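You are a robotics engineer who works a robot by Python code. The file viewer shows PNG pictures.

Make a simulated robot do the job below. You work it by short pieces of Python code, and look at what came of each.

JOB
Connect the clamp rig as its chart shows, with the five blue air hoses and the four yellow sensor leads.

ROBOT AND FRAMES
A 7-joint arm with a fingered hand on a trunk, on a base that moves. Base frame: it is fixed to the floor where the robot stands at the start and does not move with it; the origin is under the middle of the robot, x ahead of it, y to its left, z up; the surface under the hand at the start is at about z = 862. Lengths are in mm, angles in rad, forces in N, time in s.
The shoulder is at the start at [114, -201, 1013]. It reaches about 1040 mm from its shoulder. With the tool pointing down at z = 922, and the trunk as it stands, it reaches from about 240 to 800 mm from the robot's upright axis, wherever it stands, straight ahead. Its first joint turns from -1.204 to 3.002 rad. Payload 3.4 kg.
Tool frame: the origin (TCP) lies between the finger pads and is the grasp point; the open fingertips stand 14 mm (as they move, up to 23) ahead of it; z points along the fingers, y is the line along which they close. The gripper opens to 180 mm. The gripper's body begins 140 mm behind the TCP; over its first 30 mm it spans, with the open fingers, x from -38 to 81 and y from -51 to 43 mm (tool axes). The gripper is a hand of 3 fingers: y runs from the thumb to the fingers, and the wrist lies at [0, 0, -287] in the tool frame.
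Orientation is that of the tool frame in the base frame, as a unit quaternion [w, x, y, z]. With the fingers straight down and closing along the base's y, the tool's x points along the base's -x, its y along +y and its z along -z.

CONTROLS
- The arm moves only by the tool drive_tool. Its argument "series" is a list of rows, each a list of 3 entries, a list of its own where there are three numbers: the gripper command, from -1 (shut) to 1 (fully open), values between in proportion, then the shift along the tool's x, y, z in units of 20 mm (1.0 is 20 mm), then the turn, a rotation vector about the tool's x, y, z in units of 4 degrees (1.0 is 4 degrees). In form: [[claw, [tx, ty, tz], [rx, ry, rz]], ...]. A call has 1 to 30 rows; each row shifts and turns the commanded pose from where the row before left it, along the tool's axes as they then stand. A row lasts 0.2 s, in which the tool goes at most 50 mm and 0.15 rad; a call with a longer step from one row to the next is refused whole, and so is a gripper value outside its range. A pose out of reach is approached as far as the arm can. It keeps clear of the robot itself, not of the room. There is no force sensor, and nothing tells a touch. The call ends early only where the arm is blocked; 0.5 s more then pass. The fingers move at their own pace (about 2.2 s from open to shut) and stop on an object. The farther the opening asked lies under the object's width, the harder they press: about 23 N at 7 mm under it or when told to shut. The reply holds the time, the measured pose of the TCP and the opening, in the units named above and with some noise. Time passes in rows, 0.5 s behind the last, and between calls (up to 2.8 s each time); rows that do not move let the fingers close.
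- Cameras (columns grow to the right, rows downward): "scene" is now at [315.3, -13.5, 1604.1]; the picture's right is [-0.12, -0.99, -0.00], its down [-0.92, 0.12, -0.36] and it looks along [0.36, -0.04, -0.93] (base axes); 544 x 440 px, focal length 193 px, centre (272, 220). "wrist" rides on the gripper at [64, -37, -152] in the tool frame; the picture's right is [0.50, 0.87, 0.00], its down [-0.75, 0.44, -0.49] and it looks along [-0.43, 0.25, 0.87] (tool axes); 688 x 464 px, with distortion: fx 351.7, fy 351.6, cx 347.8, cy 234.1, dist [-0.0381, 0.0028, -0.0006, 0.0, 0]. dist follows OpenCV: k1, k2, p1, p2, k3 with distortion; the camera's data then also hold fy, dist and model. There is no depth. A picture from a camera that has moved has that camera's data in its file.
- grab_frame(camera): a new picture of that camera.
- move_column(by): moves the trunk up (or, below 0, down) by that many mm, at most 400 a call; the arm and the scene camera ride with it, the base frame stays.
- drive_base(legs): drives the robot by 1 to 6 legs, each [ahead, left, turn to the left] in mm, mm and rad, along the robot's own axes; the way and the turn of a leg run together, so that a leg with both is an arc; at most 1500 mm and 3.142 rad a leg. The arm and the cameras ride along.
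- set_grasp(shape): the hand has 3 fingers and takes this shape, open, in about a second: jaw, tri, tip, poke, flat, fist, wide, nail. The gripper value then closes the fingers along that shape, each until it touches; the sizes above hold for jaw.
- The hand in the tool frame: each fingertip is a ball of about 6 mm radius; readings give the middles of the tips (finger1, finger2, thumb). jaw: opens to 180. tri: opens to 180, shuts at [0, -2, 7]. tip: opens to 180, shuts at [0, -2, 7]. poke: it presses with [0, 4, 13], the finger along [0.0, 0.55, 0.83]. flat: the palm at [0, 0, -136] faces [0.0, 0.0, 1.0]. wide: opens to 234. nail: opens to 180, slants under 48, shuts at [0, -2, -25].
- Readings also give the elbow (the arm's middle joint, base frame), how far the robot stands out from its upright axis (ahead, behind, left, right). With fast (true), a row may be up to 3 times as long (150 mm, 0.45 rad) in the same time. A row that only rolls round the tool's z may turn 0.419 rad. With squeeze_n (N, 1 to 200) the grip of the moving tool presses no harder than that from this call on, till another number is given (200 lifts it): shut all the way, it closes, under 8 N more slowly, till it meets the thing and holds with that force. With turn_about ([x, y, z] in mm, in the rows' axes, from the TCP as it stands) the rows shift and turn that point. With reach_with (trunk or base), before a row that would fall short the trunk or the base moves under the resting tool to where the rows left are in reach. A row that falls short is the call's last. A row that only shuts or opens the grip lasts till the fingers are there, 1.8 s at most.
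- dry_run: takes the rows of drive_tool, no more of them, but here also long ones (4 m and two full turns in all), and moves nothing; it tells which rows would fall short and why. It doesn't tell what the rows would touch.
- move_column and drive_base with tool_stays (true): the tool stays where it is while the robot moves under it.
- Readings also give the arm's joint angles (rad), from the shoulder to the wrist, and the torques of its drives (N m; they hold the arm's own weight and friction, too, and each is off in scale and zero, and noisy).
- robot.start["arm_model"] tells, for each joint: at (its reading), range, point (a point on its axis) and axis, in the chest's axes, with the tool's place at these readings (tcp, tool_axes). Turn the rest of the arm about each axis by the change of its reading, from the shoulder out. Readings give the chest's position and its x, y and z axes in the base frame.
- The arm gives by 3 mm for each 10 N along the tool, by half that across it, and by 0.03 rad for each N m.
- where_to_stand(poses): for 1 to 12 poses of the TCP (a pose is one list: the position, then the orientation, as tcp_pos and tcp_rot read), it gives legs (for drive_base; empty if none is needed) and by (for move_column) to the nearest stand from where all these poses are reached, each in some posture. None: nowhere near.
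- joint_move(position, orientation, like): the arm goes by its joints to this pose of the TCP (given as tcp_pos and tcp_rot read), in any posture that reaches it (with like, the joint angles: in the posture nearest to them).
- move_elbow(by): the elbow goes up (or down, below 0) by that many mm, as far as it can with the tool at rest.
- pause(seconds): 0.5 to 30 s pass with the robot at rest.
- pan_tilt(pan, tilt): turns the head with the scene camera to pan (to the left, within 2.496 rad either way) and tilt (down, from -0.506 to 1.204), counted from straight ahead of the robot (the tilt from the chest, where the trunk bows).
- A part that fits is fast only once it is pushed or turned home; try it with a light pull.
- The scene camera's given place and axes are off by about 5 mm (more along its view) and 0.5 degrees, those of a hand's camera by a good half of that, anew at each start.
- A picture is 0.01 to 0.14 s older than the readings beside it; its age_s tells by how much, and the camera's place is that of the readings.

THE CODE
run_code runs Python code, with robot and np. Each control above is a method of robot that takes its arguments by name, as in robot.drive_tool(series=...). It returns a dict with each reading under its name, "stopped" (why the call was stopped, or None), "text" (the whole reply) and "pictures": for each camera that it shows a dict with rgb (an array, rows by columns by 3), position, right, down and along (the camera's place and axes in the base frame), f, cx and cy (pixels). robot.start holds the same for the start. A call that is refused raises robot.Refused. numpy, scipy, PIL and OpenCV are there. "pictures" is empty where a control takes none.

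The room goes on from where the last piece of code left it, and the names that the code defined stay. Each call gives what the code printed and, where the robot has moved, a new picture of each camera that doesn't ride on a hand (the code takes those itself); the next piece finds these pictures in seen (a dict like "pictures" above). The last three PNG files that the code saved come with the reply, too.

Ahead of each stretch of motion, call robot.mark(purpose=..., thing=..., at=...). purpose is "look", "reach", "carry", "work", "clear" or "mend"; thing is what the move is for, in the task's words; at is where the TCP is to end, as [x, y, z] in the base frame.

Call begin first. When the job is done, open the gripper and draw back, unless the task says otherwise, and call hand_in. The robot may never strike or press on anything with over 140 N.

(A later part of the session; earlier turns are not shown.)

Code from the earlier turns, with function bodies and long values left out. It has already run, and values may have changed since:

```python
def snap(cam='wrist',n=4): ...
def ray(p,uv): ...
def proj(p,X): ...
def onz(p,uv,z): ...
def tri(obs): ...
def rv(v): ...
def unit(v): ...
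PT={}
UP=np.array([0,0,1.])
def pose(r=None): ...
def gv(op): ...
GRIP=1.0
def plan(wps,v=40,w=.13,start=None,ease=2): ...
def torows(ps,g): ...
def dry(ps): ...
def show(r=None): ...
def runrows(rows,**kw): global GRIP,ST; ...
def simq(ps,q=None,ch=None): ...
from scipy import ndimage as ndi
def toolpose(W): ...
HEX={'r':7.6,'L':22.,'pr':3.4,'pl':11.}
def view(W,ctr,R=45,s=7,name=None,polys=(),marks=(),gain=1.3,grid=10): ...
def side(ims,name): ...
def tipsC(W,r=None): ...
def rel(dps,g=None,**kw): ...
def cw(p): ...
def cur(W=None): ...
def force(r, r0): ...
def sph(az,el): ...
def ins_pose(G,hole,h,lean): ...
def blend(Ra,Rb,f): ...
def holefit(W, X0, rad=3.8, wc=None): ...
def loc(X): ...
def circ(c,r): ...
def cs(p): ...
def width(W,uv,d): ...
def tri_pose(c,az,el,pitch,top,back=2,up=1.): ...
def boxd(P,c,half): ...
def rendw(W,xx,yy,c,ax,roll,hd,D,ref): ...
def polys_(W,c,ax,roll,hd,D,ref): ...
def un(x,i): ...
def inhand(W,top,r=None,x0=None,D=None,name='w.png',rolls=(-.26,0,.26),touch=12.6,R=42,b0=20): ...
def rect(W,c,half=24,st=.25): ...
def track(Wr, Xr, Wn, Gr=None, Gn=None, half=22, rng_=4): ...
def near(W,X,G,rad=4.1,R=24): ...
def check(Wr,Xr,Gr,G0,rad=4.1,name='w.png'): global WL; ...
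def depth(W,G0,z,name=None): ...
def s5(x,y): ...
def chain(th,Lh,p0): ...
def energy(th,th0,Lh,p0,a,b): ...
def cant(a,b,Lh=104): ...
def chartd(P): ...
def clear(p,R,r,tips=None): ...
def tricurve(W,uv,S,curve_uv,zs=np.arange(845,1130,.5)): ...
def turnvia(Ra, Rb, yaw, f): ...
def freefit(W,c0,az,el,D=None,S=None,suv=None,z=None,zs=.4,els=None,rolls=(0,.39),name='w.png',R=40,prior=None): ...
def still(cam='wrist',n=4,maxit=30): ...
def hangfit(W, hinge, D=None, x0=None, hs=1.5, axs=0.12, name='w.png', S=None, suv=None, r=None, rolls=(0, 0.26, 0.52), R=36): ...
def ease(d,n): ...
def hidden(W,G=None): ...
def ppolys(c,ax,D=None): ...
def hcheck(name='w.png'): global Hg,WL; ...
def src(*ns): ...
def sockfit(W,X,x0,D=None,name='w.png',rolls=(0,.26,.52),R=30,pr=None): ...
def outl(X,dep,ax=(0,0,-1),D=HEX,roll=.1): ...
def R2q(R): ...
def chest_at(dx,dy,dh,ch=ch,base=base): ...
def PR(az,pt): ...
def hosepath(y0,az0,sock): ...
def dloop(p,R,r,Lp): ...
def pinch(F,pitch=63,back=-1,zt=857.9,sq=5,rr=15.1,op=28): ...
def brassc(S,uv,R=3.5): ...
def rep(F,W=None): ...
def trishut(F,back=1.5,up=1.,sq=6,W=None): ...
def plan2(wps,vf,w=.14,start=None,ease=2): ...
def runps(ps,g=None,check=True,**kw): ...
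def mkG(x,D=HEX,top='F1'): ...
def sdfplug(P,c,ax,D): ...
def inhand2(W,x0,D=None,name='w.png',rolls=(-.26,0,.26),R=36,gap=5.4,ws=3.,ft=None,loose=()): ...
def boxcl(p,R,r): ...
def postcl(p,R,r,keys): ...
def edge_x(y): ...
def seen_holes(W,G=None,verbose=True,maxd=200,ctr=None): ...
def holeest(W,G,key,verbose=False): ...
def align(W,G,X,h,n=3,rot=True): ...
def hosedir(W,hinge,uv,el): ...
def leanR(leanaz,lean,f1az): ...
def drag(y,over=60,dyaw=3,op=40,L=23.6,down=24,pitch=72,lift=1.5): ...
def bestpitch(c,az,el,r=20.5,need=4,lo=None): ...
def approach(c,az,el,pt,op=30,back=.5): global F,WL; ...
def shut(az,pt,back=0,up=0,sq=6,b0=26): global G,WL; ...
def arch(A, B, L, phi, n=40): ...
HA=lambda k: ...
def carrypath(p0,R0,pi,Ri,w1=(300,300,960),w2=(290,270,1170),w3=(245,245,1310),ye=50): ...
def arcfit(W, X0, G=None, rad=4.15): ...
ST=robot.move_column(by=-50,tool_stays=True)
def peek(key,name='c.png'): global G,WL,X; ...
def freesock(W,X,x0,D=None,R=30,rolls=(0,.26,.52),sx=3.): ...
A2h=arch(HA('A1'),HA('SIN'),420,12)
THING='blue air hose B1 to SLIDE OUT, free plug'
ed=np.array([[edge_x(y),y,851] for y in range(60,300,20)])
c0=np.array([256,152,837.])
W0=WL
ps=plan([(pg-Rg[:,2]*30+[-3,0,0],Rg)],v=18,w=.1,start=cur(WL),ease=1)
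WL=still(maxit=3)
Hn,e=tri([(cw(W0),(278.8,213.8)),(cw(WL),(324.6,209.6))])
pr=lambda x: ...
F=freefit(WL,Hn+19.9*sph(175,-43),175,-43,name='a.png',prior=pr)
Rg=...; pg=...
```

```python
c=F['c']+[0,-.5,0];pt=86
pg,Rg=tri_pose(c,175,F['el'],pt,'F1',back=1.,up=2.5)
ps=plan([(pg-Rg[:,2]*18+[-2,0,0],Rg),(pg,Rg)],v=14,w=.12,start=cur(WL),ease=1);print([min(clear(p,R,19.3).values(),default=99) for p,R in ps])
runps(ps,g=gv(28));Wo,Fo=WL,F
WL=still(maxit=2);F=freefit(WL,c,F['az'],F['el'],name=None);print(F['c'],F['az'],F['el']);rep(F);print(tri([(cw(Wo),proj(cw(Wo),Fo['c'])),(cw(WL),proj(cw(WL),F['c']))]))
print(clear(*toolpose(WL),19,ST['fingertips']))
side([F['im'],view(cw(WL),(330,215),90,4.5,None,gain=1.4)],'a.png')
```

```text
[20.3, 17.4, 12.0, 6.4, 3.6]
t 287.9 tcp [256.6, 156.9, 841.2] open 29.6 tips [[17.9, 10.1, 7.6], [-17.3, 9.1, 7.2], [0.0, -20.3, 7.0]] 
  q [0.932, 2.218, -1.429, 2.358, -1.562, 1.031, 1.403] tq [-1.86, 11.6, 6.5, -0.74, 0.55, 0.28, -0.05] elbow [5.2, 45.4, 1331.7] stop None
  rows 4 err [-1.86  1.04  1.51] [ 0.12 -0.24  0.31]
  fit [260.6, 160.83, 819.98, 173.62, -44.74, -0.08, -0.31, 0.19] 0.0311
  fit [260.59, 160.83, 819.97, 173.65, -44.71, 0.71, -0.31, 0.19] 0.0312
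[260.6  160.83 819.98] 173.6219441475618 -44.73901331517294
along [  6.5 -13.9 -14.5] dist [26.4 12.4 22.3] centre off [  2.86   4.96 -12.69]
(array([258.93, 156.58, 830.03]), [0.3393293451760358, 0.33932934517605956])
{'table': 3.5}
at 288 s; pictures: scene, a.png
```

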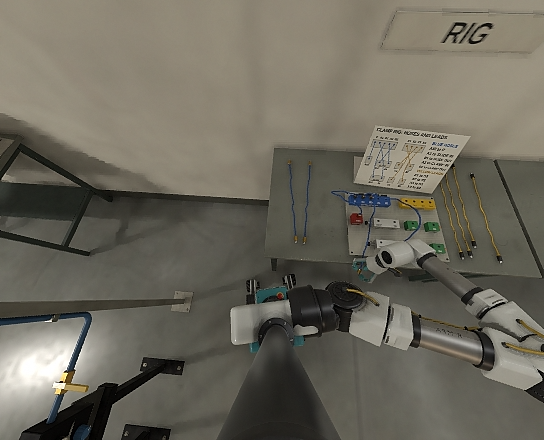

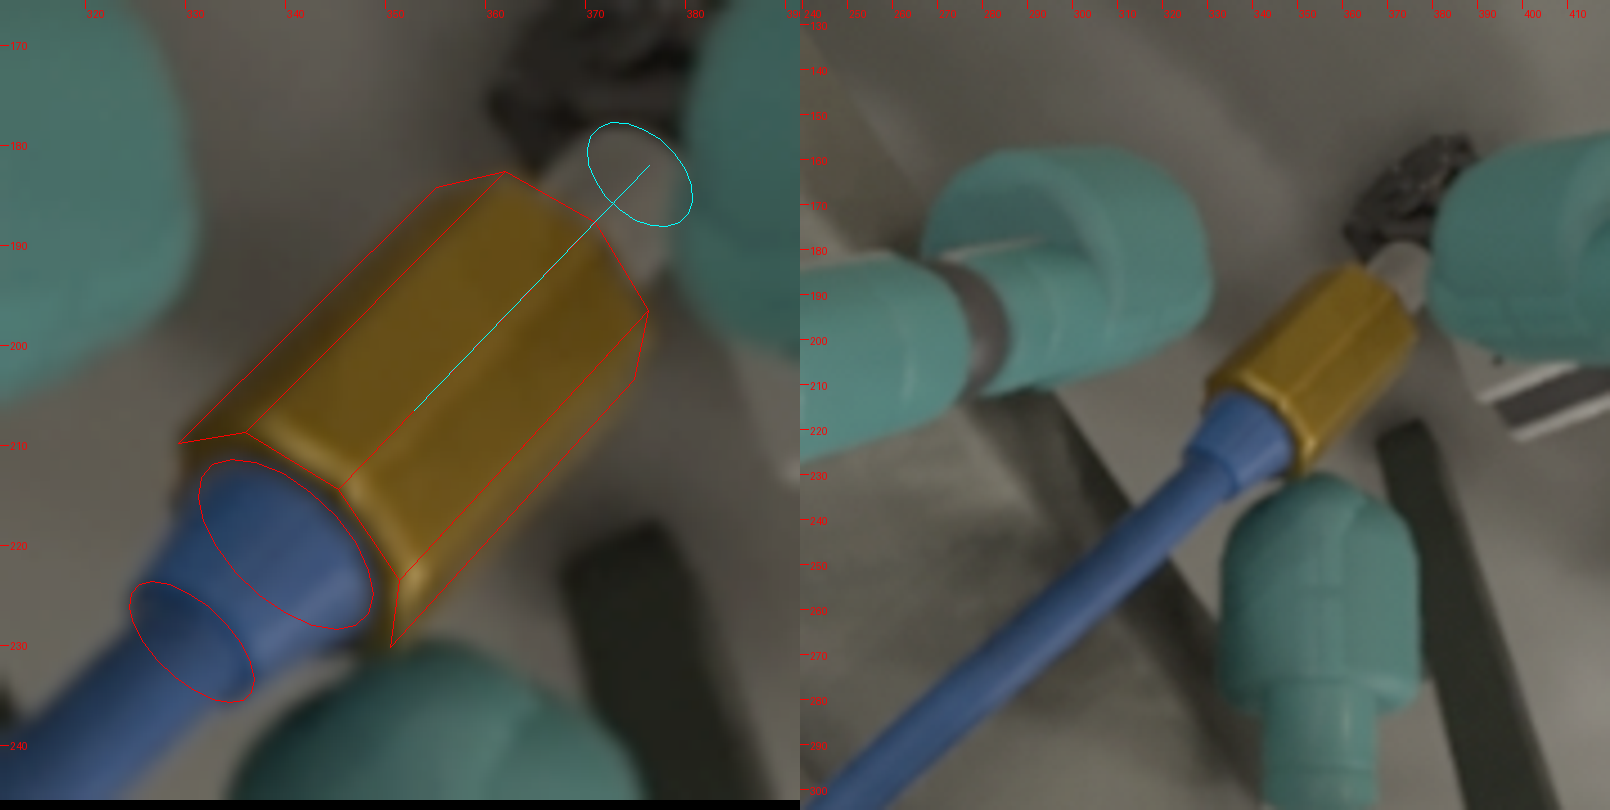

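```python
WL=snap('wrist',10);S=snap('scene',10)
def hosewidth(W,u0,u1,n=10,half=13,chan=None):
    a=W['rgb'].astype(float)
    g=(a[...,2]-a[...,0]) if chan is None else chan
    u0=np.array(u0,float);u1=np.array(u1,float);d=unit(u1-u0);nr=np.array([-d[1],d[0]]);out=[]
    for f in np.linspace(0,1,n):
        c=u0+(u1-u0)*f;s=np.arange(-half,half+.01,.1)
        pr_=np.mean([ndi.map_coordinates(g,(c+k*d+s[:,None]*nr).T[::-1],order=3) for k in (-2,-1,0,1,2)],0)
        gr=np.gradient(pr_);i=gr[:len(s)//2].argmax();j=len(s)//2+gr[len(s)//2:].argmin()
        e0,e1=c+s[i]*nr,c+s[j]*nr;o,r0=ray(cw(W),e0);o,r1=ray(cw(W),e1);ang=np.arccos(r0@r1);out.append((o,unit(r0+r1),ang,(e0+e1)/2))
    return out
for o,r_,ang,uv in hosewidth(WL,(255,291),(322,234),12):
    D_=HEX['hr']/np.sin(ang/2);print(uv.round(1),round(D_,1),(o+r_*D_).round(1))
view(cs(S),np.array([259,157,826.]),16,26,'a.png',gain=1.4,marks=[tuple(proj(cs(S),[258.9,156.6,830]))+('red',),tuple(proj(cs(S),[260.6,160.8,820]))+('yellow',)]+[tuple(proj(cs(S),t))+('white',) for t in tipsC(WL)])
```

```text
[258.8 295.4] 176.8 [316.7 157.6 857.3]
[264.5 289.9] 178.6 [314.4 158.4 854. ]
[270.5 284.6] 176.2 [309.9 157.7 854. ]
[276.5 279.2] 172.7 [305.  156.5 855.1]
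[282.5 274. ] 169.3 [300.2 155.4 856.2]
[288.6 268.8] 175.3 [299.3 157.9 849.6]
[294.6 263.5] 168.0 [293.  155.2 854.1]
[300.6 258.2] 171.3 [290.8 156.5 849.7]
[306.7 253.1] 177.8 [289.5 159.1 842.8]
[312.5 247.6] 173.2 [284.3 157.2 845.3]
[318.4 242.1] 178.6 [282.2 159.  839.2]
[324.2 236.6] 189.2 [281.4 162.9 828.5]
at 288 s; pictures: a.png
```

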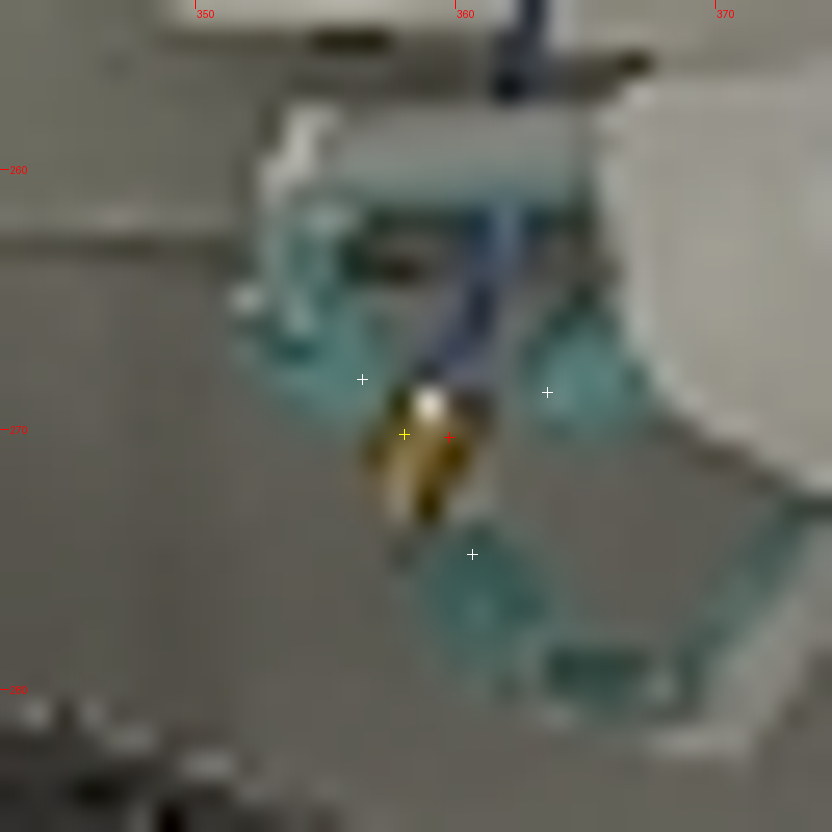

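```python
c=np.array([259.8,158.8,824.5])
for pt in (84,86,88,90,93):
    for up,back in ((1.5,1),(2.5,1.5),(3,3)):
        pg,Rg=tri_pose(c,175,-46,pt,'F1',back=back,up=up)
        print(pt,up,back,clear(pg,Rg,20).get('table'),clear(pg,Rg,16).get('table'),clear(pg,Rg,12).get('table'),end=' | ')
    print()
```

```text
84 1.5 1 -1.7 -0.1 1.6 | 84 2.5 1.5 -0.8 0.8 2.5 | 84 3 3 -0.9 0.9 2.7 | 
86 1.5 1 -0.5 1.2 2.9 | 86 2.5 1.5 0.4 2.0 3.7 | 86 3 3 0.3 2.0 3.8 | 
88 1.5 1 0.8 2.4 4.1 | 88 2.5 1.5 1.5 3.3 4.9 | 88 3 3 1.5 3.1 4.9 | 
90 1.5 1 1.9 3.7 5.3 | 90 2.5 1.5 2.6 4.4 6.1 | 90 3 3 2.6 4.3 6.0 | 
93 1.5 1 3.6 5.4 7.1 | 93 2.5 1.5 4.3 6.0 7.8 | 93 3 3 4.2 6.0 7.6 |
at 288 s; pictures: none, as the robot has not moved
```

```python
pg,Rg=tri_pose(c,175,-46,89,'F1',back=1.5,up=2.5)
ps=plan([(pg,Rg)],v=5,w=.06,start=cur(WL),ease=1);rows=torows(ps,gv(24));rows+=[[-1,[0,0,0],[0,0,0]]]*3
runrows(rows,squeeze_n=6);show();WL=snap('wrist',3);G=inhand(WL,'F1',name=None,b0=32)
a,Ra=toolpose(WL);print(a+Ra@G['c'],Ra@G['ax'],clear(a,Ra,12,ST['fingertips']))
side([G['im'],view(cw(WL),(340,215),90,4.5,None,gain=1.4)],'a.png')
```

```text
t 290.2 tcp [259.3, 158.4, 835.7] open 14.1 tips [[7.8, 3.9, 5.3], [-11.5, 8.0, 7.4], [-0.2, -11.6, 7.0]] 
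  q [0.942, 2.236, -1.468, 2.384, -1.614, 0.967, 1.433] tq [-2.61, 11.17, 6.43, -0.32, 0.63, 0.32, -0.12] elbow [-0.7, 45.3, 1333.1] stop None
  fit [4.68, -3.25, 0.26, 33.04, 1.84, 0.02, -0.48, 0.25] 0.0517 [12.26 11.75 10.98] tip [ 9.02  7.48 31.93]
  fit [4.68, -3.25, 0.26, 33.05, 1.84, 0.02, -0.48, 0.25] 0.0517 [12.26 11.75 10.98] tip [ 9.02  7.48 31.93]
  fit [4.68, -3.25, 0.26, 33.05, 1.85, 0.02, -0.48, 0.25] 0.0517 [12.26 11.75 10.98] tip [ 9.02  7.48 31.93]
centre [-1.69  0.42 12.25] axis [0.46 0.3  0.84] tip [ 9.02  7.48 31.93]
[261.84 158.33 821.05] [-0.55  0.08 -0.83] {'table': 3.3}
at 290 s; pictures: scene, a.png
```

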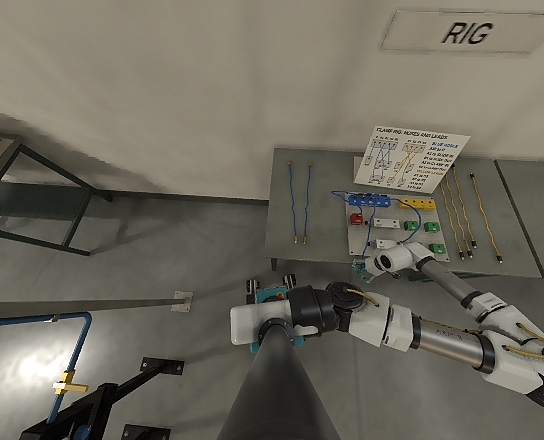

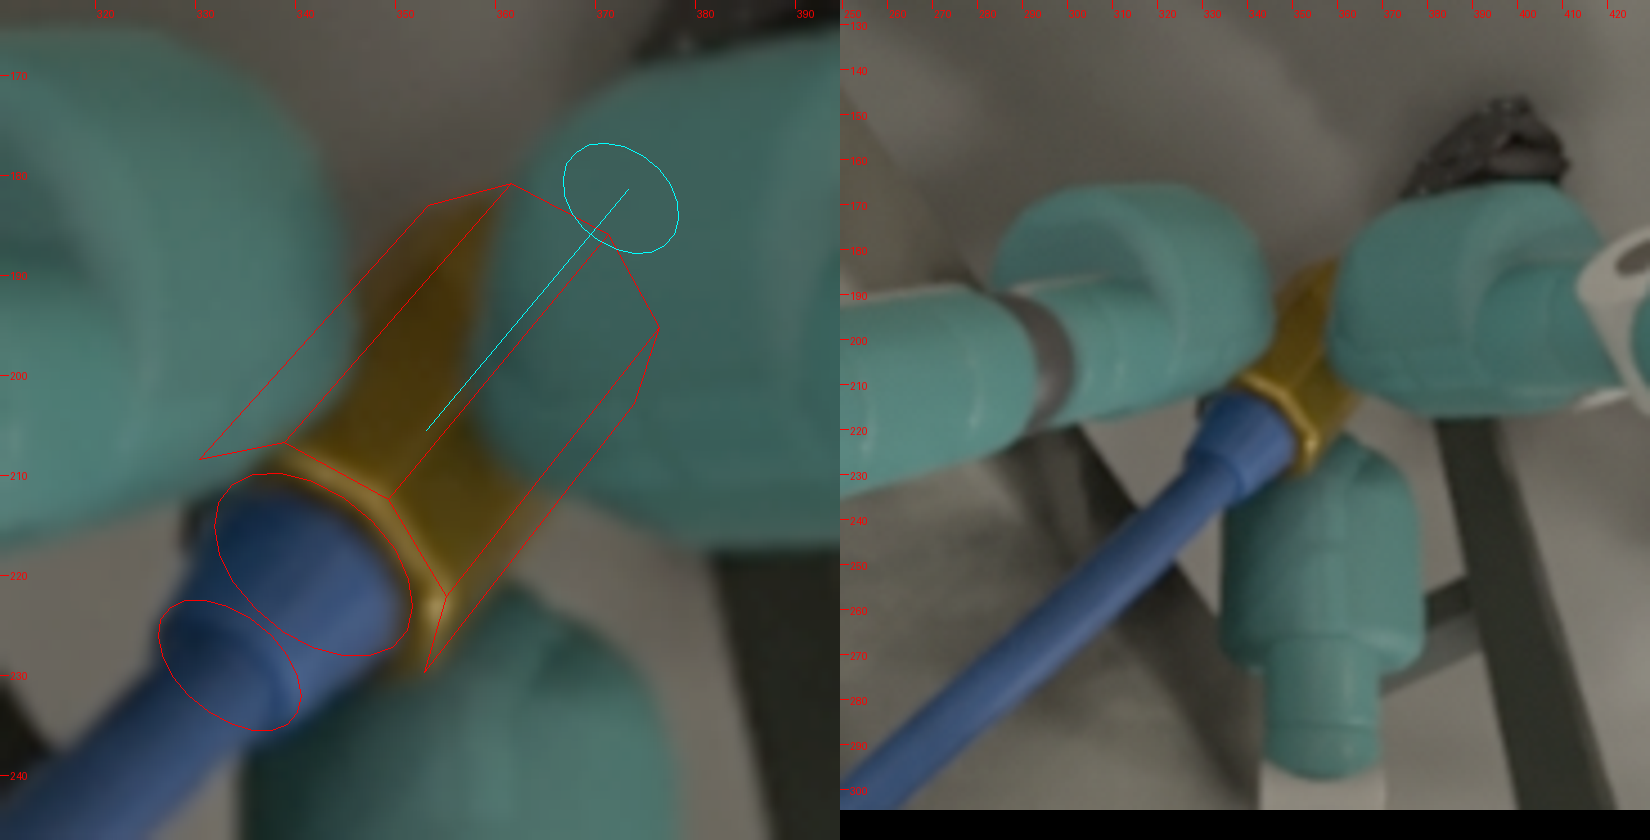

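```python
hole=loc(PT['SOUT']);p0,R0=cur(WL)
for lean in (170,185,200):
    pi,Ri=ins_pose(G,hole,20,lean)
    pf,Rf=ins_pose(G,hole,-18,lean)
    wps=[(p0+[-7,0,30],blend(R0,Ri,.1)),((258,152,925),blend(R0,Ri,.5)),((305,115,972),blend(R0,Ri,.9)),(pi+[-8,5,16],Ri),(pi,Ri)]
    ps=plan2(wps,lambda p,f:min(np.interp(np.linalg.norm(p-p0),[0,60],[14,30]),np.interp(np.linalg.norm(p-pi),[0,80],[12,30])),start=(p0,R0))
    print(lean,len(ps),dry(ps+[(pf,Rf)]),clear(*ins_pose(G,hole,-12,lean),12,ST['fingertips']),dloop(*ins_pose(G,hole,-12,lean),12,A2h))
    print([min(clear(p,R,12).values(),default=99) for p,R in ps]);print([(p+R@G['tip']).round().tolist() for p,R in ps]);print(simq(ps)[-1])
```

```text
170 14 would fall short: row 5, 6 (row 5: joint 2, 4 at its end (1 is at the shoulder); short by 16.0 mm and 0.07 rad; another posture of the arm reaches the last pose; with reach_with the robot looks for a place from which the rows are in reach)
fingertips at the last pose, as now bent (base frame): [[369.0, 63.0, 903.0], [383.0, 73.0, 910.0], [379.0, 51.0, 911.0]] {'slide': 5.6} 41.0
[4.2, 7.2, 13.4, 22.5, 99, 99, 99, 99, 99, 99, 99, 99, 99, 99]
[[248.0, 161.0, 802.0], [248.0, 161.0, 807.0], [247.0, 160.0, 817.0], [246.0, 159.0, 837.0], [250.0, 157.0, 862.0], [261.0, 150.0, 889.0], [279.0, 137.0, 911.0], [301.0, 121.0, 927.0], [325.0, 104.0, 935.0], [345.0, 88.0, 935.0], [361.0, 76.0, 932.0], [373.0, 67.0, 926.0], [379.0, 63.0, 920.0], [381.0, 61.0, 917.0]]
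(array([ 1.71,  2.48, -1.56,  2.3 , -1.69,  1.08,  1.18]), np.float64(6.394884621840902e-14), array([-135.08,   92.24, 1170.97]))
185 14 would fall short: row 5, 6, 7 (row 5: joint 2 at its end (1 is at the shoulder); short by 18.0 mm and 0.07 rad; another posture of the arm reaches the last pose; with reach_with the robot looks for a place from which the rows are in reach)
fingertips at the last pose, as now bent (base frame): [[369.0, 60.0, 903.0], [380.0, 74.0, 909.0], [382.0, 51.0, 910.0]] {'slide': 5.6} 35.0
[4.2, 7.3, 13.8, 22.8, 99, 99, 99, 99, 99, 99, 99, 99, 99, 99]
[[248.0, 161.0, 802.0], [248.0, 161.0, 807.0], [246.0, 160.0, 817.0], [246.0, 159.0, 837.0], [250.0, 157.0, 862.0], [261.0, 150.0, 889.0], [279.0, 138.0, 911.0], [301.0, 122.0, 927.0], [325.0, 105.0, 935.0], [345.0, 89.0, 935.0], [361.0, 76.0, 932.0], [373.0, 67.0, 926.0], [379.0, 63.0, 920.0], [381.0, 61.0, 917.0]]
(array([ 1.75,  2.49, -1.61,  2.18, -1.5 ,  1.08,  0.74]), np.float64(2.1268859807002749e-13), array([-136.65,   94.9 , 1157.38]))
200 14 would fall short: row 5, 6, 7 (row 5: joint 2 at its end (1 is at the shoulder); short by 19.0 mm and 0.087 rad; another posture of the arm reaches the last pose; with reach_with the robot looks for a place from which the rows are in reach)
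fingertips at the last pose, as now bent (base frame): [[370.0, 57.0, 904.0], [377.0, 73.0, 910.0], [385.0, 51.0, 911.0]] {'slide': 5.6} 27.0
[4.2, 7.4, 13.7, 22.5, 99, 99, 99, 99, 99, 99, 99, 99, 99, 99]
[[248.0, 161.0, 802.0], [248.0, 161.0, 807.0], [246.0, 160.0, 817.0], [246.0, 159.0, 837.0], [250.0, 157.0, 863.0], [261.0, 150.0, 889.0], [279.0, 138.0, 911.0], [301.0, 123.0, 927.0], [325.0, 105.0, 935.0], [345.0, 89.0, 935.0], [361.0, 76.0, 932.0], [373.0, 67.0, 926.0], [379.0, 63.0, 920.0], [381.0, 61.0, 917.0]]
(array([ 1.73,  2.45, -1.64,  2.06, -1.31,  1.11,  0.35]), np.float64(4.494428538029203e-13), array([-125.76,   84.92, 1164.02]))
at 290 s; pictures: scene
```

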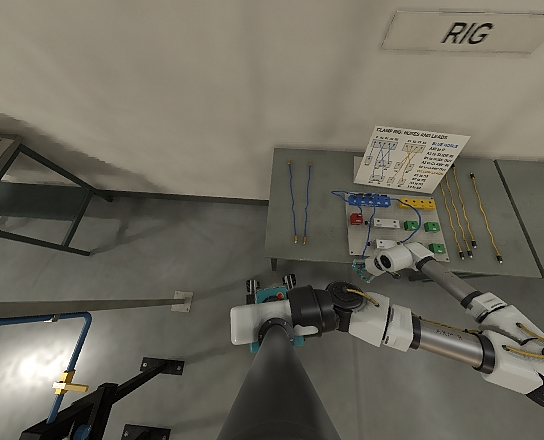

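```python
def carry2(p0,R0,pi,Ri,fs=(0,.1,.5,.92),mid=((262,150,925),(312,108,968))):
    wps=[(p0+[-4,0,30],blend(R0,Ri,fs[0])),(mid[0],blend(R0,Ri,fs[1])),(mid[1],blend(R0,Ri,fs[2])),(pi+[-8,5,18],blend(R0,Ri,fs[3])),(pi,Ri)]
    return plan2(wps,lambda p,f:min(np.interp(np.linalg.norm(p-p0),[0,60],[14,28]),np.interp(np.linalg.norm(p-pi),[0,80],[12,28])),w=.11,start=(p0,R0))
for lean in (185,195,205):
    pi,Ri=ins_pose(G,hole,20,lean);pf,Rf=ins_pose(G,hole,-22,lean)
    ps=carry2(p0,R0,pi,Ri)
    print(lean,len(ps),dry(ps+[(pf,Rf)]))
    print([(p+R@G['tip']).round().tolist() for p,R in ps]);print(np.array([q for q,e,el in simq(ps)]).max(0))
```

```text
185 15 every row is in reach
fingertips at the last pose, as now bent (base frame): [[369.0, 60.0, 900.0], [380.0, 73.0, 906.0], [382.0, 50.0, 907.0]]
[[248.0, 161.0, 802.0], [248.0, 161.0, 807.0], [247.0, 160.0, 817.0], [246.0, 160.0, 834.0], [247.0, 158.0, 856.0], [253.0, 152.0, 881.0], [267.0, 142.0, 901.0], [285.0, 128.0, 916.0], [306.0, 113.0, 927.0], [327.0, 98.0, 933.0], [345.0, 85.0, 934.0], [361.0, 74.0, 932.0], [373.0, 66.0, 926.0], [379.0, 62.0, 920.0], [381.0, 61.0, 917.0]]
[ 1.67  2.49 -1.34  2.4  -1.38  1.2   1.42]
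195 15 every row is in reach
fingertips at the last pose, as now bent (base frame): [[370.0, 58.0, 899.0], [378.0, 73.0, 906.0], [384.0, 51.0, 907.0]]
[[248.0, 161.0, 802.0], [248.0, 161.0, 807.0], [247.0, 160.0, 817.0], [246.0, 160.0, 835.0], [248.0, 157.0, 857.0], [253.0, 152.0, 881.0], [267.0, 142.0, 901.0], [285.0, 128.0, 916.0], [306.0, 113.0, 927.0], [327.0, 98.0, 933.0], [346.0, 84.0, 934.0], [361.0, 74.0, 932.0], [373.0, 66.0, 926.0], [379.0, 62.0, 920.0], [381.0, 61.0, 917.0]]
[ 1.7   2.47 -1.34  2.4  -1.35  1.2   1.42]
205 15 every row is in reach
fingertips at the last pose, as now bent (base frame): [[370.0, 56.0, 899.0], [376.0, 73.0, 905.0], [386.0, 52.0, 906.0]]
[[248.0, 161.0, 802.0], [248.0, 161.0, 807.0], [247.0, 160.0, 817.0], [246.0, 160.0, 835.0], [248.0, 157.0, 858.0], [254.0, 152.0, 883.0], [268.0, 140.0, 903.0], [287.0, 127.0, 918.0], [307.0, 112.0, 928.0], [326.0, 98.0, 933.0], [345.0, 85.0, 934.0], [361.0, 74.0, 932.0], [373.0, 66.0, 926.0], [379.0, 62.0, 920.0], [381.0, 61.0, 917.0]]
[ 1.7   2.46 -1.35  2.39 -1.24  1.22  1.42]
at 290 s; pictures: scene
```

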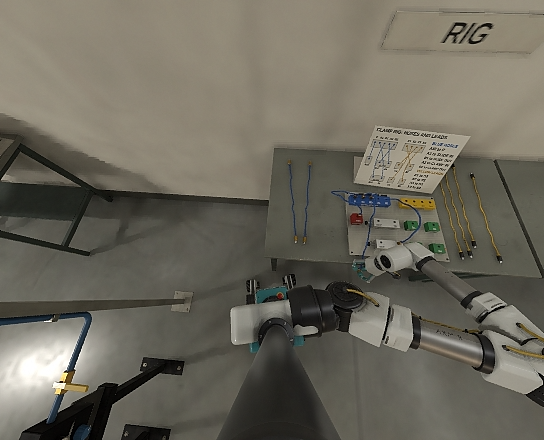

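```python
lean=195;pi,Ri=ins_pose(G,hole,20,lean);ps=carry2(p0,R0,pi,Ri)
robot.mark(purpose='carry',thing=THING,at=pi.tolist())
runps(ps,squeeze_n=11)
WL=snap('wrist',3);S=snap('scene',2);G=inhand(WL,'F1',name=None,x0=G['x']);a,Ra=toolpose(WL);print(a+Ra@G['tip']-hole,Ra@G['ax'])
X=holeest(WL,G,'SOUT',True);print(None if X is None else X-hole)
side([G['im'],view(cw(WL),(340,215),140,3,None,gain=1.4,polys=[(circ(hole,4.1),'yellow')])],'a.png');view(cs(S),(375,225),55,8,'b.png',gain=1.4)
```

```text
t 293.3 tcp [374.0, 58.2, 952.2] open 14.0 tips [[6.1, 3.9, 6.6], [-11.9, 7.1, 7.2], [0.1, -11.6, 5.5]] 
  q [1.489, 2.485, -1.604, 2.122, -1.229, 0.888, 0.407] tq [-7.18, 3.78, 9.26, -0.78, 0.99, -0.28, -0.16] elbow [-131.9, 96.1, 1235.9] stop None
  rows 14 err [ 0.31 -0.43  2.06] [-0.01 -0.09 -0.11]
  fit [4.32, -3.66, 0.0, 25.67, 2.32, 0.03, -0.0, 0.04] 0.057 [11.7  11.36 10.85] tip [ 5.07  5.21 33.06]
centre [-3.26 -0.7  11.91] axis [0.35 0.25 0.9 ] tip [ 5.07  5.21 33.06]
[ 5.43  0.45 21.77] [ 0.13  0.04 -0.99]
    COUT [-0.68 -0.52] 4.15 36 56 ok
    CIN [-0.48  0.16] 4.39 36 71 ok
  holes {'COUT': [-0.7, -0.5], 'CIN': [-0.5, 0.2]}
[-0.6  -0.23  0.  ]
at 293 s; pictures: scene, a.png, b.png
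```

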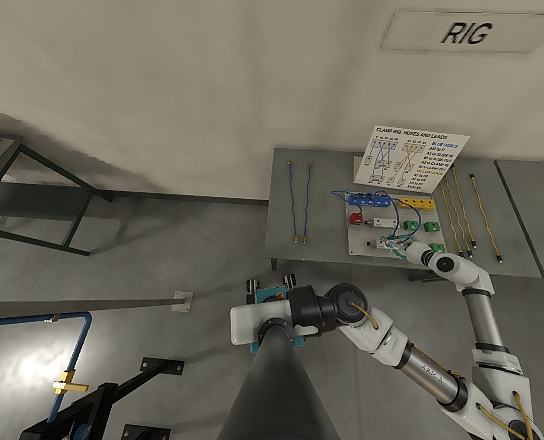

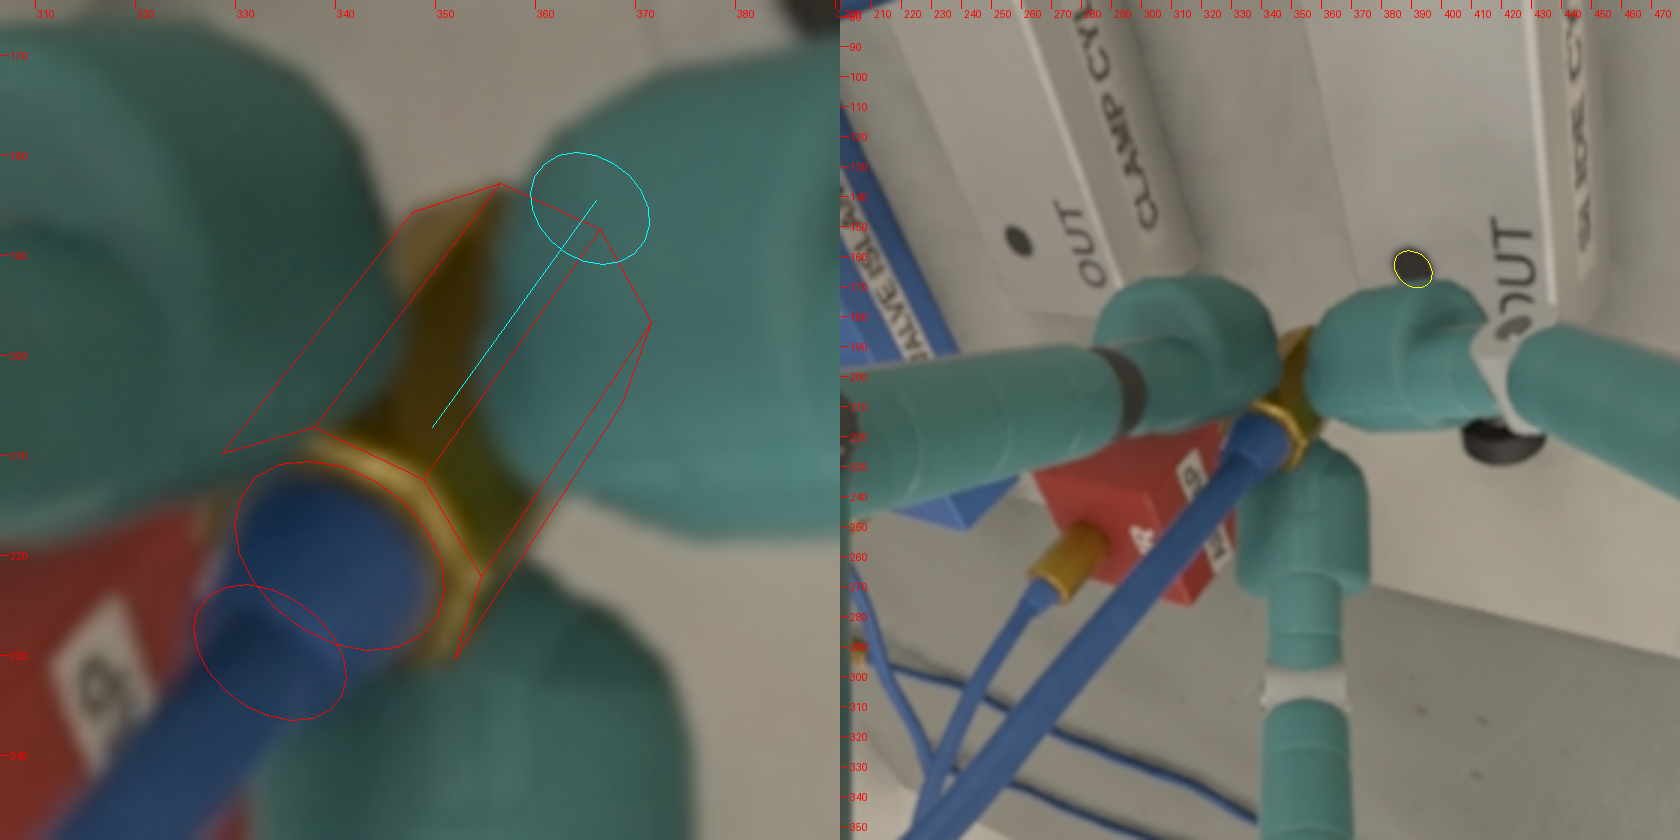

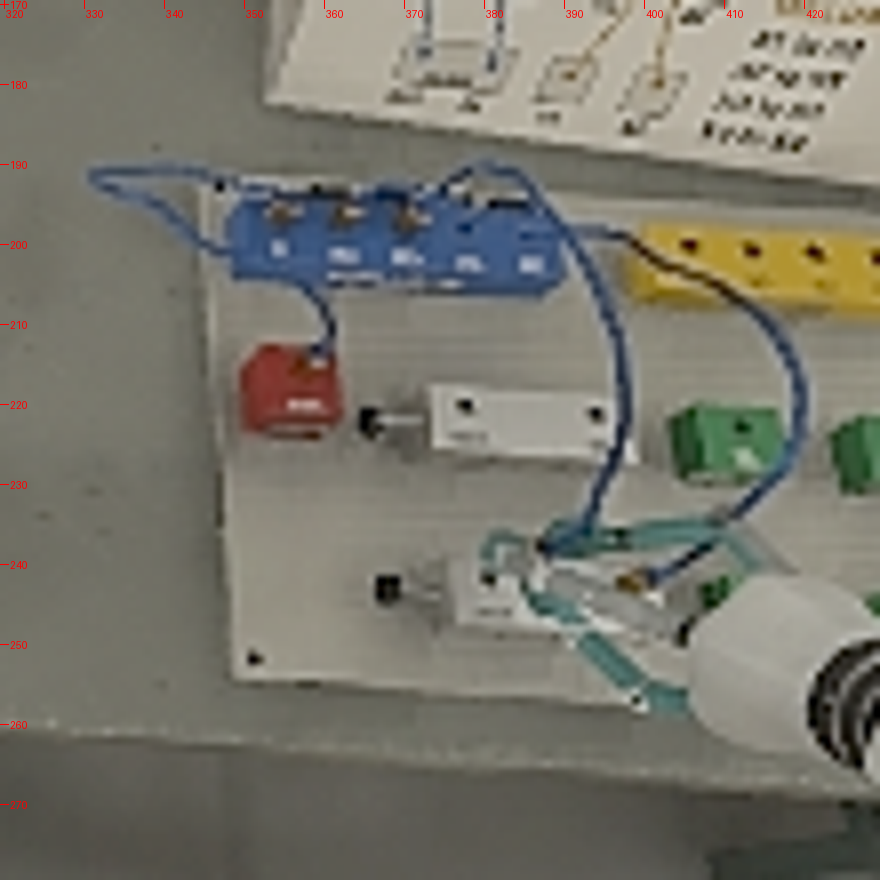

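```python
Xh,r_,n_,u_=holefit(WL,X,4.1);print(Xh-hole,r_,n_);Xh=(Xh+X)/2 if np.linalg.norm(Xh-X)<1.5 else X
Wh,Gh=WL,G
robot.mark(purpose='work',thing=THING,at=ins_pose(G,hole,-12,lean)[0].tolist())
def align(W,G,X,h,n=3,rot=True,**kw):
    a,Ra=toolpose(W);ax=Ra@G['ax'];R=rv(np.cross(ax,-UP))@Ra if rot else Ra;p=np.array(X)+[0,0,h]-R@G['tip']
    w=np.r_[0,np.cumsum(np.sin(np.pi*(np.arange(n)+.5)/n))];w/=w[-1];t0=a+Ra@G['tip'];t1=p+R@G['tip'];ps=[]
    for f in w:
        Rf=blend(Ra,R,f);t=t0+(t1-t0)*np.array([min(1,f*1.3),min(1,f*1.3),f]);ps.append((t-Rf@G['tip'],Rf))
    runrows(torows(ps,GRIP),**kw);show()
align(WL,G,Xh,3,n=4,squeeze_n=15);Rh=ST;e=peek('SOUT')
```

```text
[ 0.07 -0.45  0.  ] 4.252844354828313 36
t 294.7 tcp [370.3, 59.2, 933.8] open 14.2 tips [[4.8, 2.5, 6.2], [-12.0, 5.9, 7.8], [0.1, -11.6, 5.5]] 
  q [1.37, 2.409, -1.539, 2.124, -1.304, 0.918, 0.534] tq [-5.88, 5.62, 8.98, -1.13, 0.82, -0.2, -0.13] elbow [-100.2, 76.1, 1268.0] stop None
  fit [4.53, -3.0, 0.65, 25.06, 1.49, 0.04, -0.0, 0.03] 0.0533 [10.43 10.37 10.99] tip [ 4.85  4.73 33.12]
centre [-3.46 -0.78 11.85] axis [0.35 0.23 0.91] tip [ 4.85  4.73 33.12]
  holes {'COUT': [-0.8, -0.0]}
track [-0.77 -1.09] holes [-0.78 -0.04] 
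tip-hole [-0.66  1.86  3.84] axis [ 0.01 -0.01 -1.  ] F [0. 0. 0.]
at 295 s; pictures: scene, c.png
```

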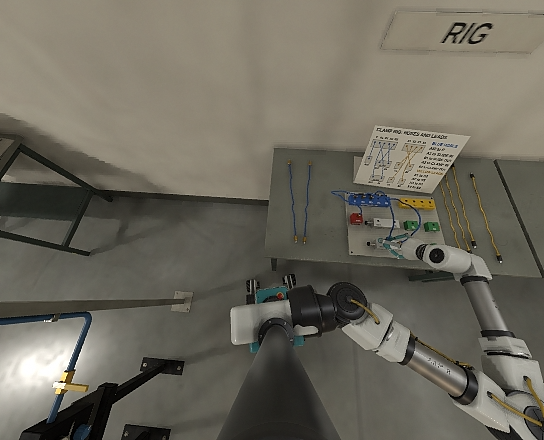

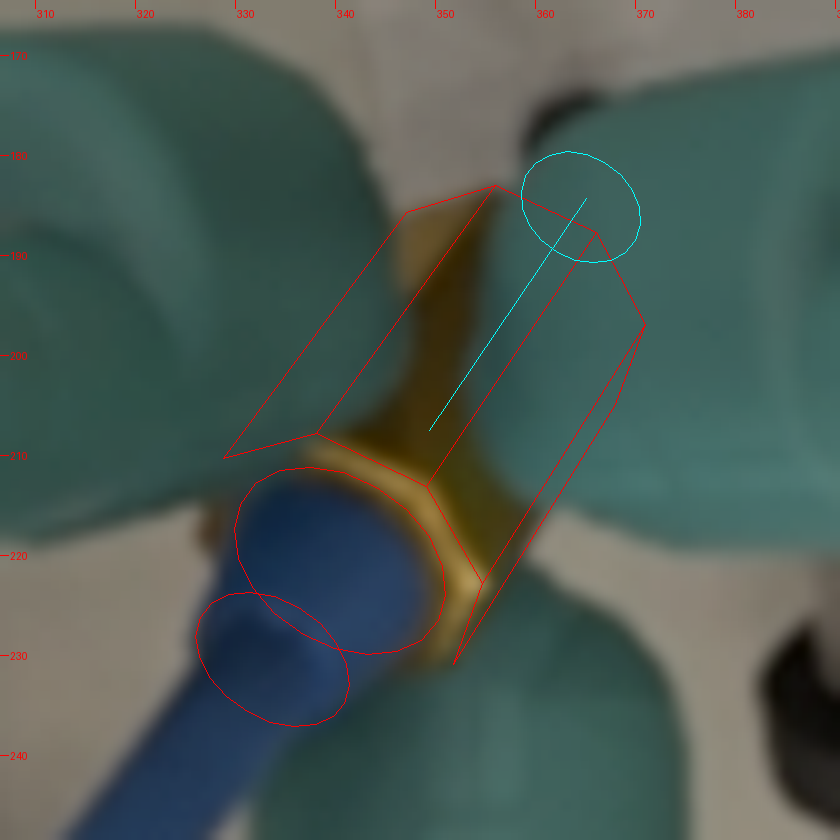

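```python
X1=hole+[-.78,-.04,0];a,Ra=toolpose(WL);tip=a+Ra@G['tip'];foot=tip.copy();foot[2]=hole[2]
view(cw(WL),X,16,26,'a.png',polys=[(circ(X,4.2),'yellow'),(circ(X1,4.2),'red'),(circ(foot,4.2),'cyan')],gain=1.3)
```

```text
at 295 s; pictures: a.png
```

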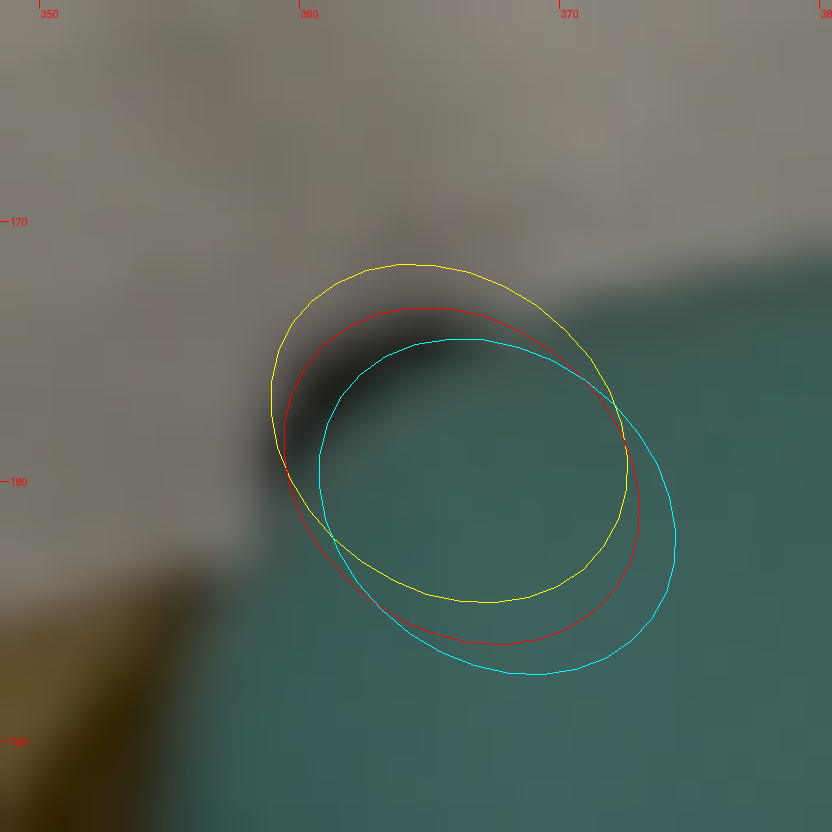

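```python
Wh,Xh,Gh=WL,X1+[.1,0,0],G
rel([[.8,-.8,-1.5],[0,0,-3.5],[0,0,-3]]);e=peek('SOUT')
```

```text
t 295.9 tcp [372.4, 58.8, 926.6] open 14.0 tips [[4.8, 2.5, 6.2], [-12.0, 5.9, 7.8], [0.1, -11.6, 5.5]] 
  q [1.372, 2.403, -1.56, 2.121, -1.312, 0.901, 0.529] tq [-6.82, 4.99, 8.36, -1.64, 0.42, 0.03, -0.08] elbow [-99.4, 76.2, 1261.7] stop None
  fit [4.23, -3.26, 0.53, 22.78, 3.47, 0.09, -0.03, 0.04] 0.056 [10.8  10.41 10.85] tip [ 3.17  4.77 33.23]
centre [-3.98 -1.   11.61] axis [0.3  0.25 0.92] tip [ 3.17  4.77 33.23]
  holes {'COUT': [2.4, 0.9]}
track [ 1.07 -2.79] holes [2.38 0.9 ] 
tip-hole [ 0.63  3.86 -1.72] axis [ 0.04  0.03 -1.  ] F [-0.28  0.74  2.69]
at 296 s; pictures: scene, c.png
```

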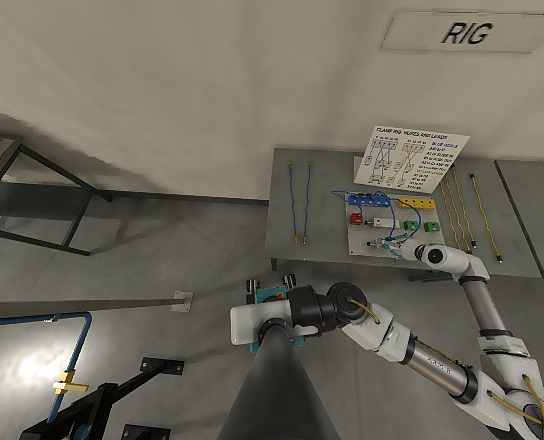

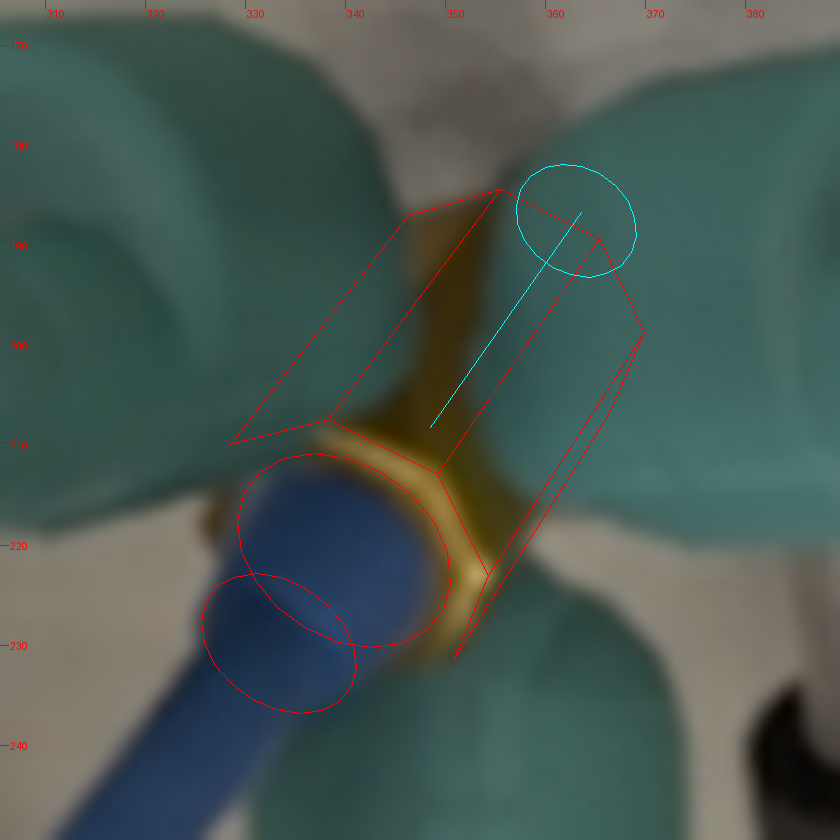

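```python
def peek2(key,name='c.png'):
    global WL,G,X
    WL=snap('wrist',3);G=inhand(WL,'F1',name=None,x0=G['x'],D=G['D']);X=holeest(WL,G,key);a,Ra=toolpose(WL);h=loc(PT[key])
    if X is None: X=h
    e=a+Ra@G['tip']-X;p,R=pose();print('tip-hole',e,'depth by tcp',(p+R@G['tip']-h)[2].round(1),'axis',Ra@G['ax'],'F',force(ST,Rh));side([G['im'],view(cw(WL),(340,215),140,3,None,gain=1.4)],name);return e
rel(ease([.3,0,-8],3));e=peek2('SOUT')
```

```text
t 297.1 tcp [371.6, 58.7, 921.2] open 14.3 tips [[4.4, 3.5, 4.6], [-13.2, 5.5, 6.3], [0.1, -11.6, 5.5]] 
  q [1.391, 2.395, -1.588, 2.115, -1.333, 0.895, 0.532] tq [-6.76, 4.54, 6.21, -1.59, -0.03, 0.72, -0.17] elbow [-100.1, 76.3, 1258.7] stop None
  fit [4.52, -3.5, -0.19, 25.0, 3.9, 0.09, 0.02, 0.02] 0.0574 [11.58 11.03 10.66] tip [ 3.66  5.03 32.28]
centre [-4.11 -1.31 11.04] axis [0.33 0.27 0.9 ] tip [ 3.66  5.03 32.28]
tip-hole [ 1.38  0.56 -7.68] depth by tcp -7.5 axis [ 0.01  0.03 -1.  ] F [-0.06  0.46  7.48]
at 297 s; pictures: scene, c.png
```

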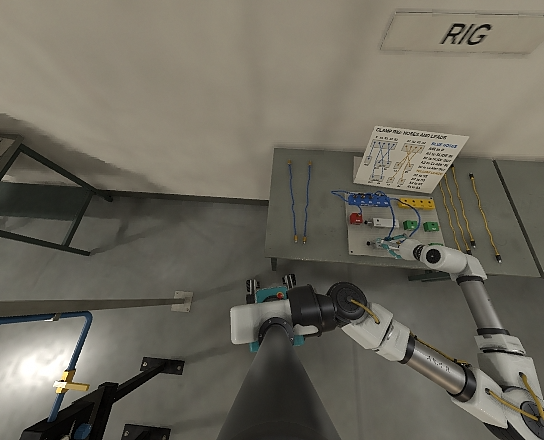

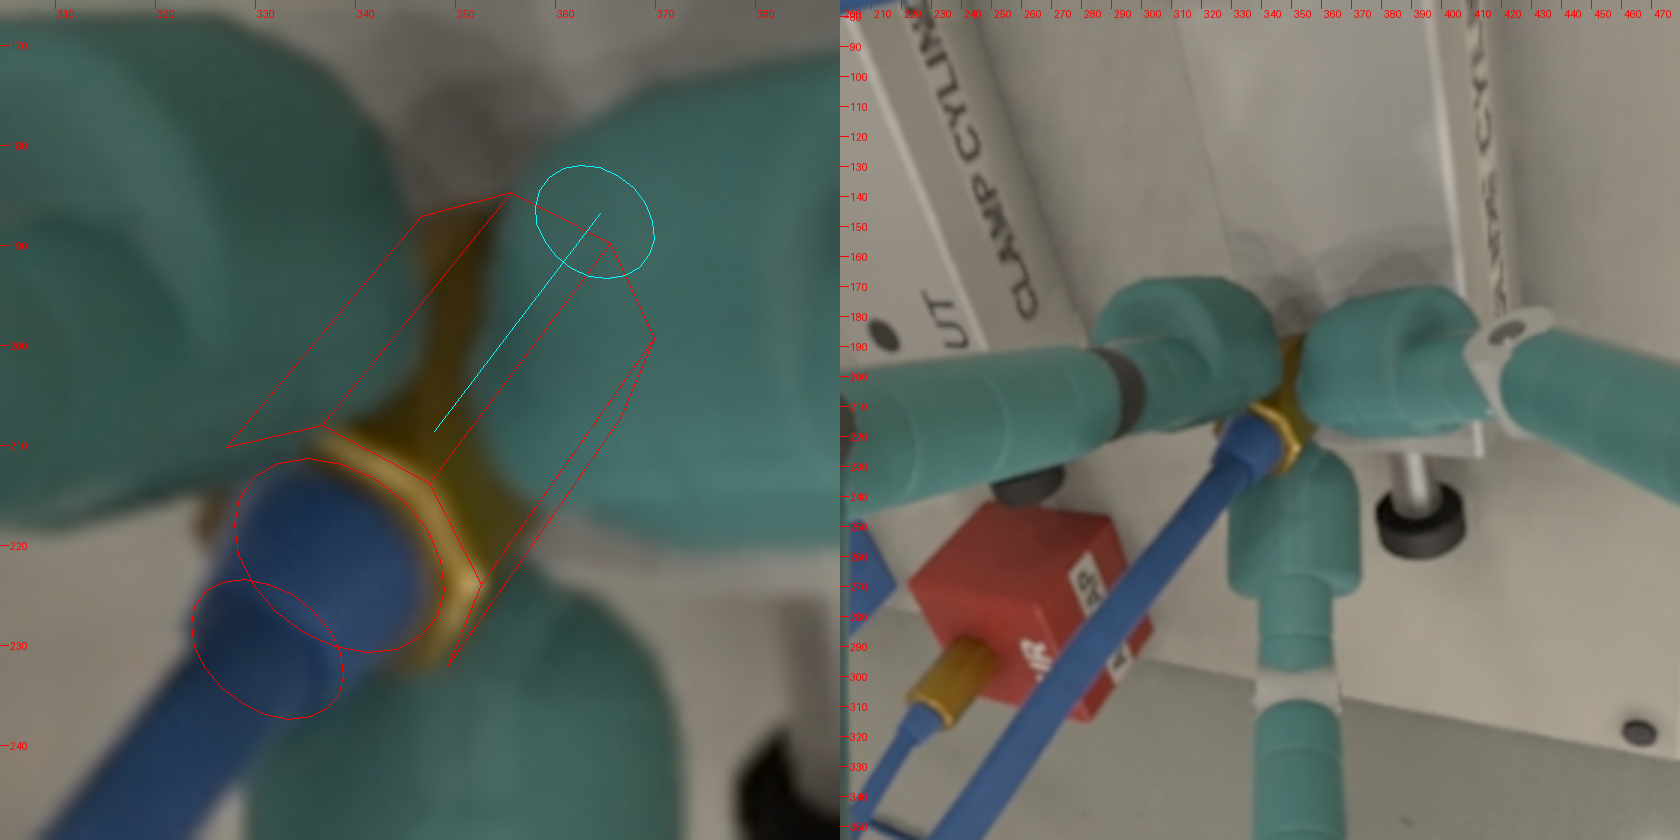

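```python
rel(ease([0,0,-10.5],3));e=peek2('SOUT');W1=WL
```

```text
t 298.3 tcp [371.6, 59.1, 914.6] open 15.0 tips [[2.4, 1.7, 5.0], [-14.5, 3.5, 6.2], [0.1, -11.6, 5.5]] 
  q [1.393, 2.391, -1.613, 2.112, -1.34, 0.874, 0.527] tq [-8.35, 3.14, 3.55, -1.75, -0.81, 0.94, -0.1] elbow [-95.2, 72.3, 1259.1] stop None
  fit [3.57, -3.59, -0.03, 25.31, 3.09, 0.09, 0.02, 0.02] 0.0592 [10.57 10.43 10.58] tip [ 2.44  3.34 31.52]
centre [-5.62 -2.77 10.32] axis [0.34 0.26 0.9 ] tip [ 2.44  3.34 31.52]
  holes {'CIN': [-0.2, -1.1]}
tip-hole [  1.3    1.18 -13.31] depth by tcp -12.5 axis [ 0.01  0.01 -1.  ] F [-3.05  0.86 16.41]
at 298 s; pictures: scene, c.png
```

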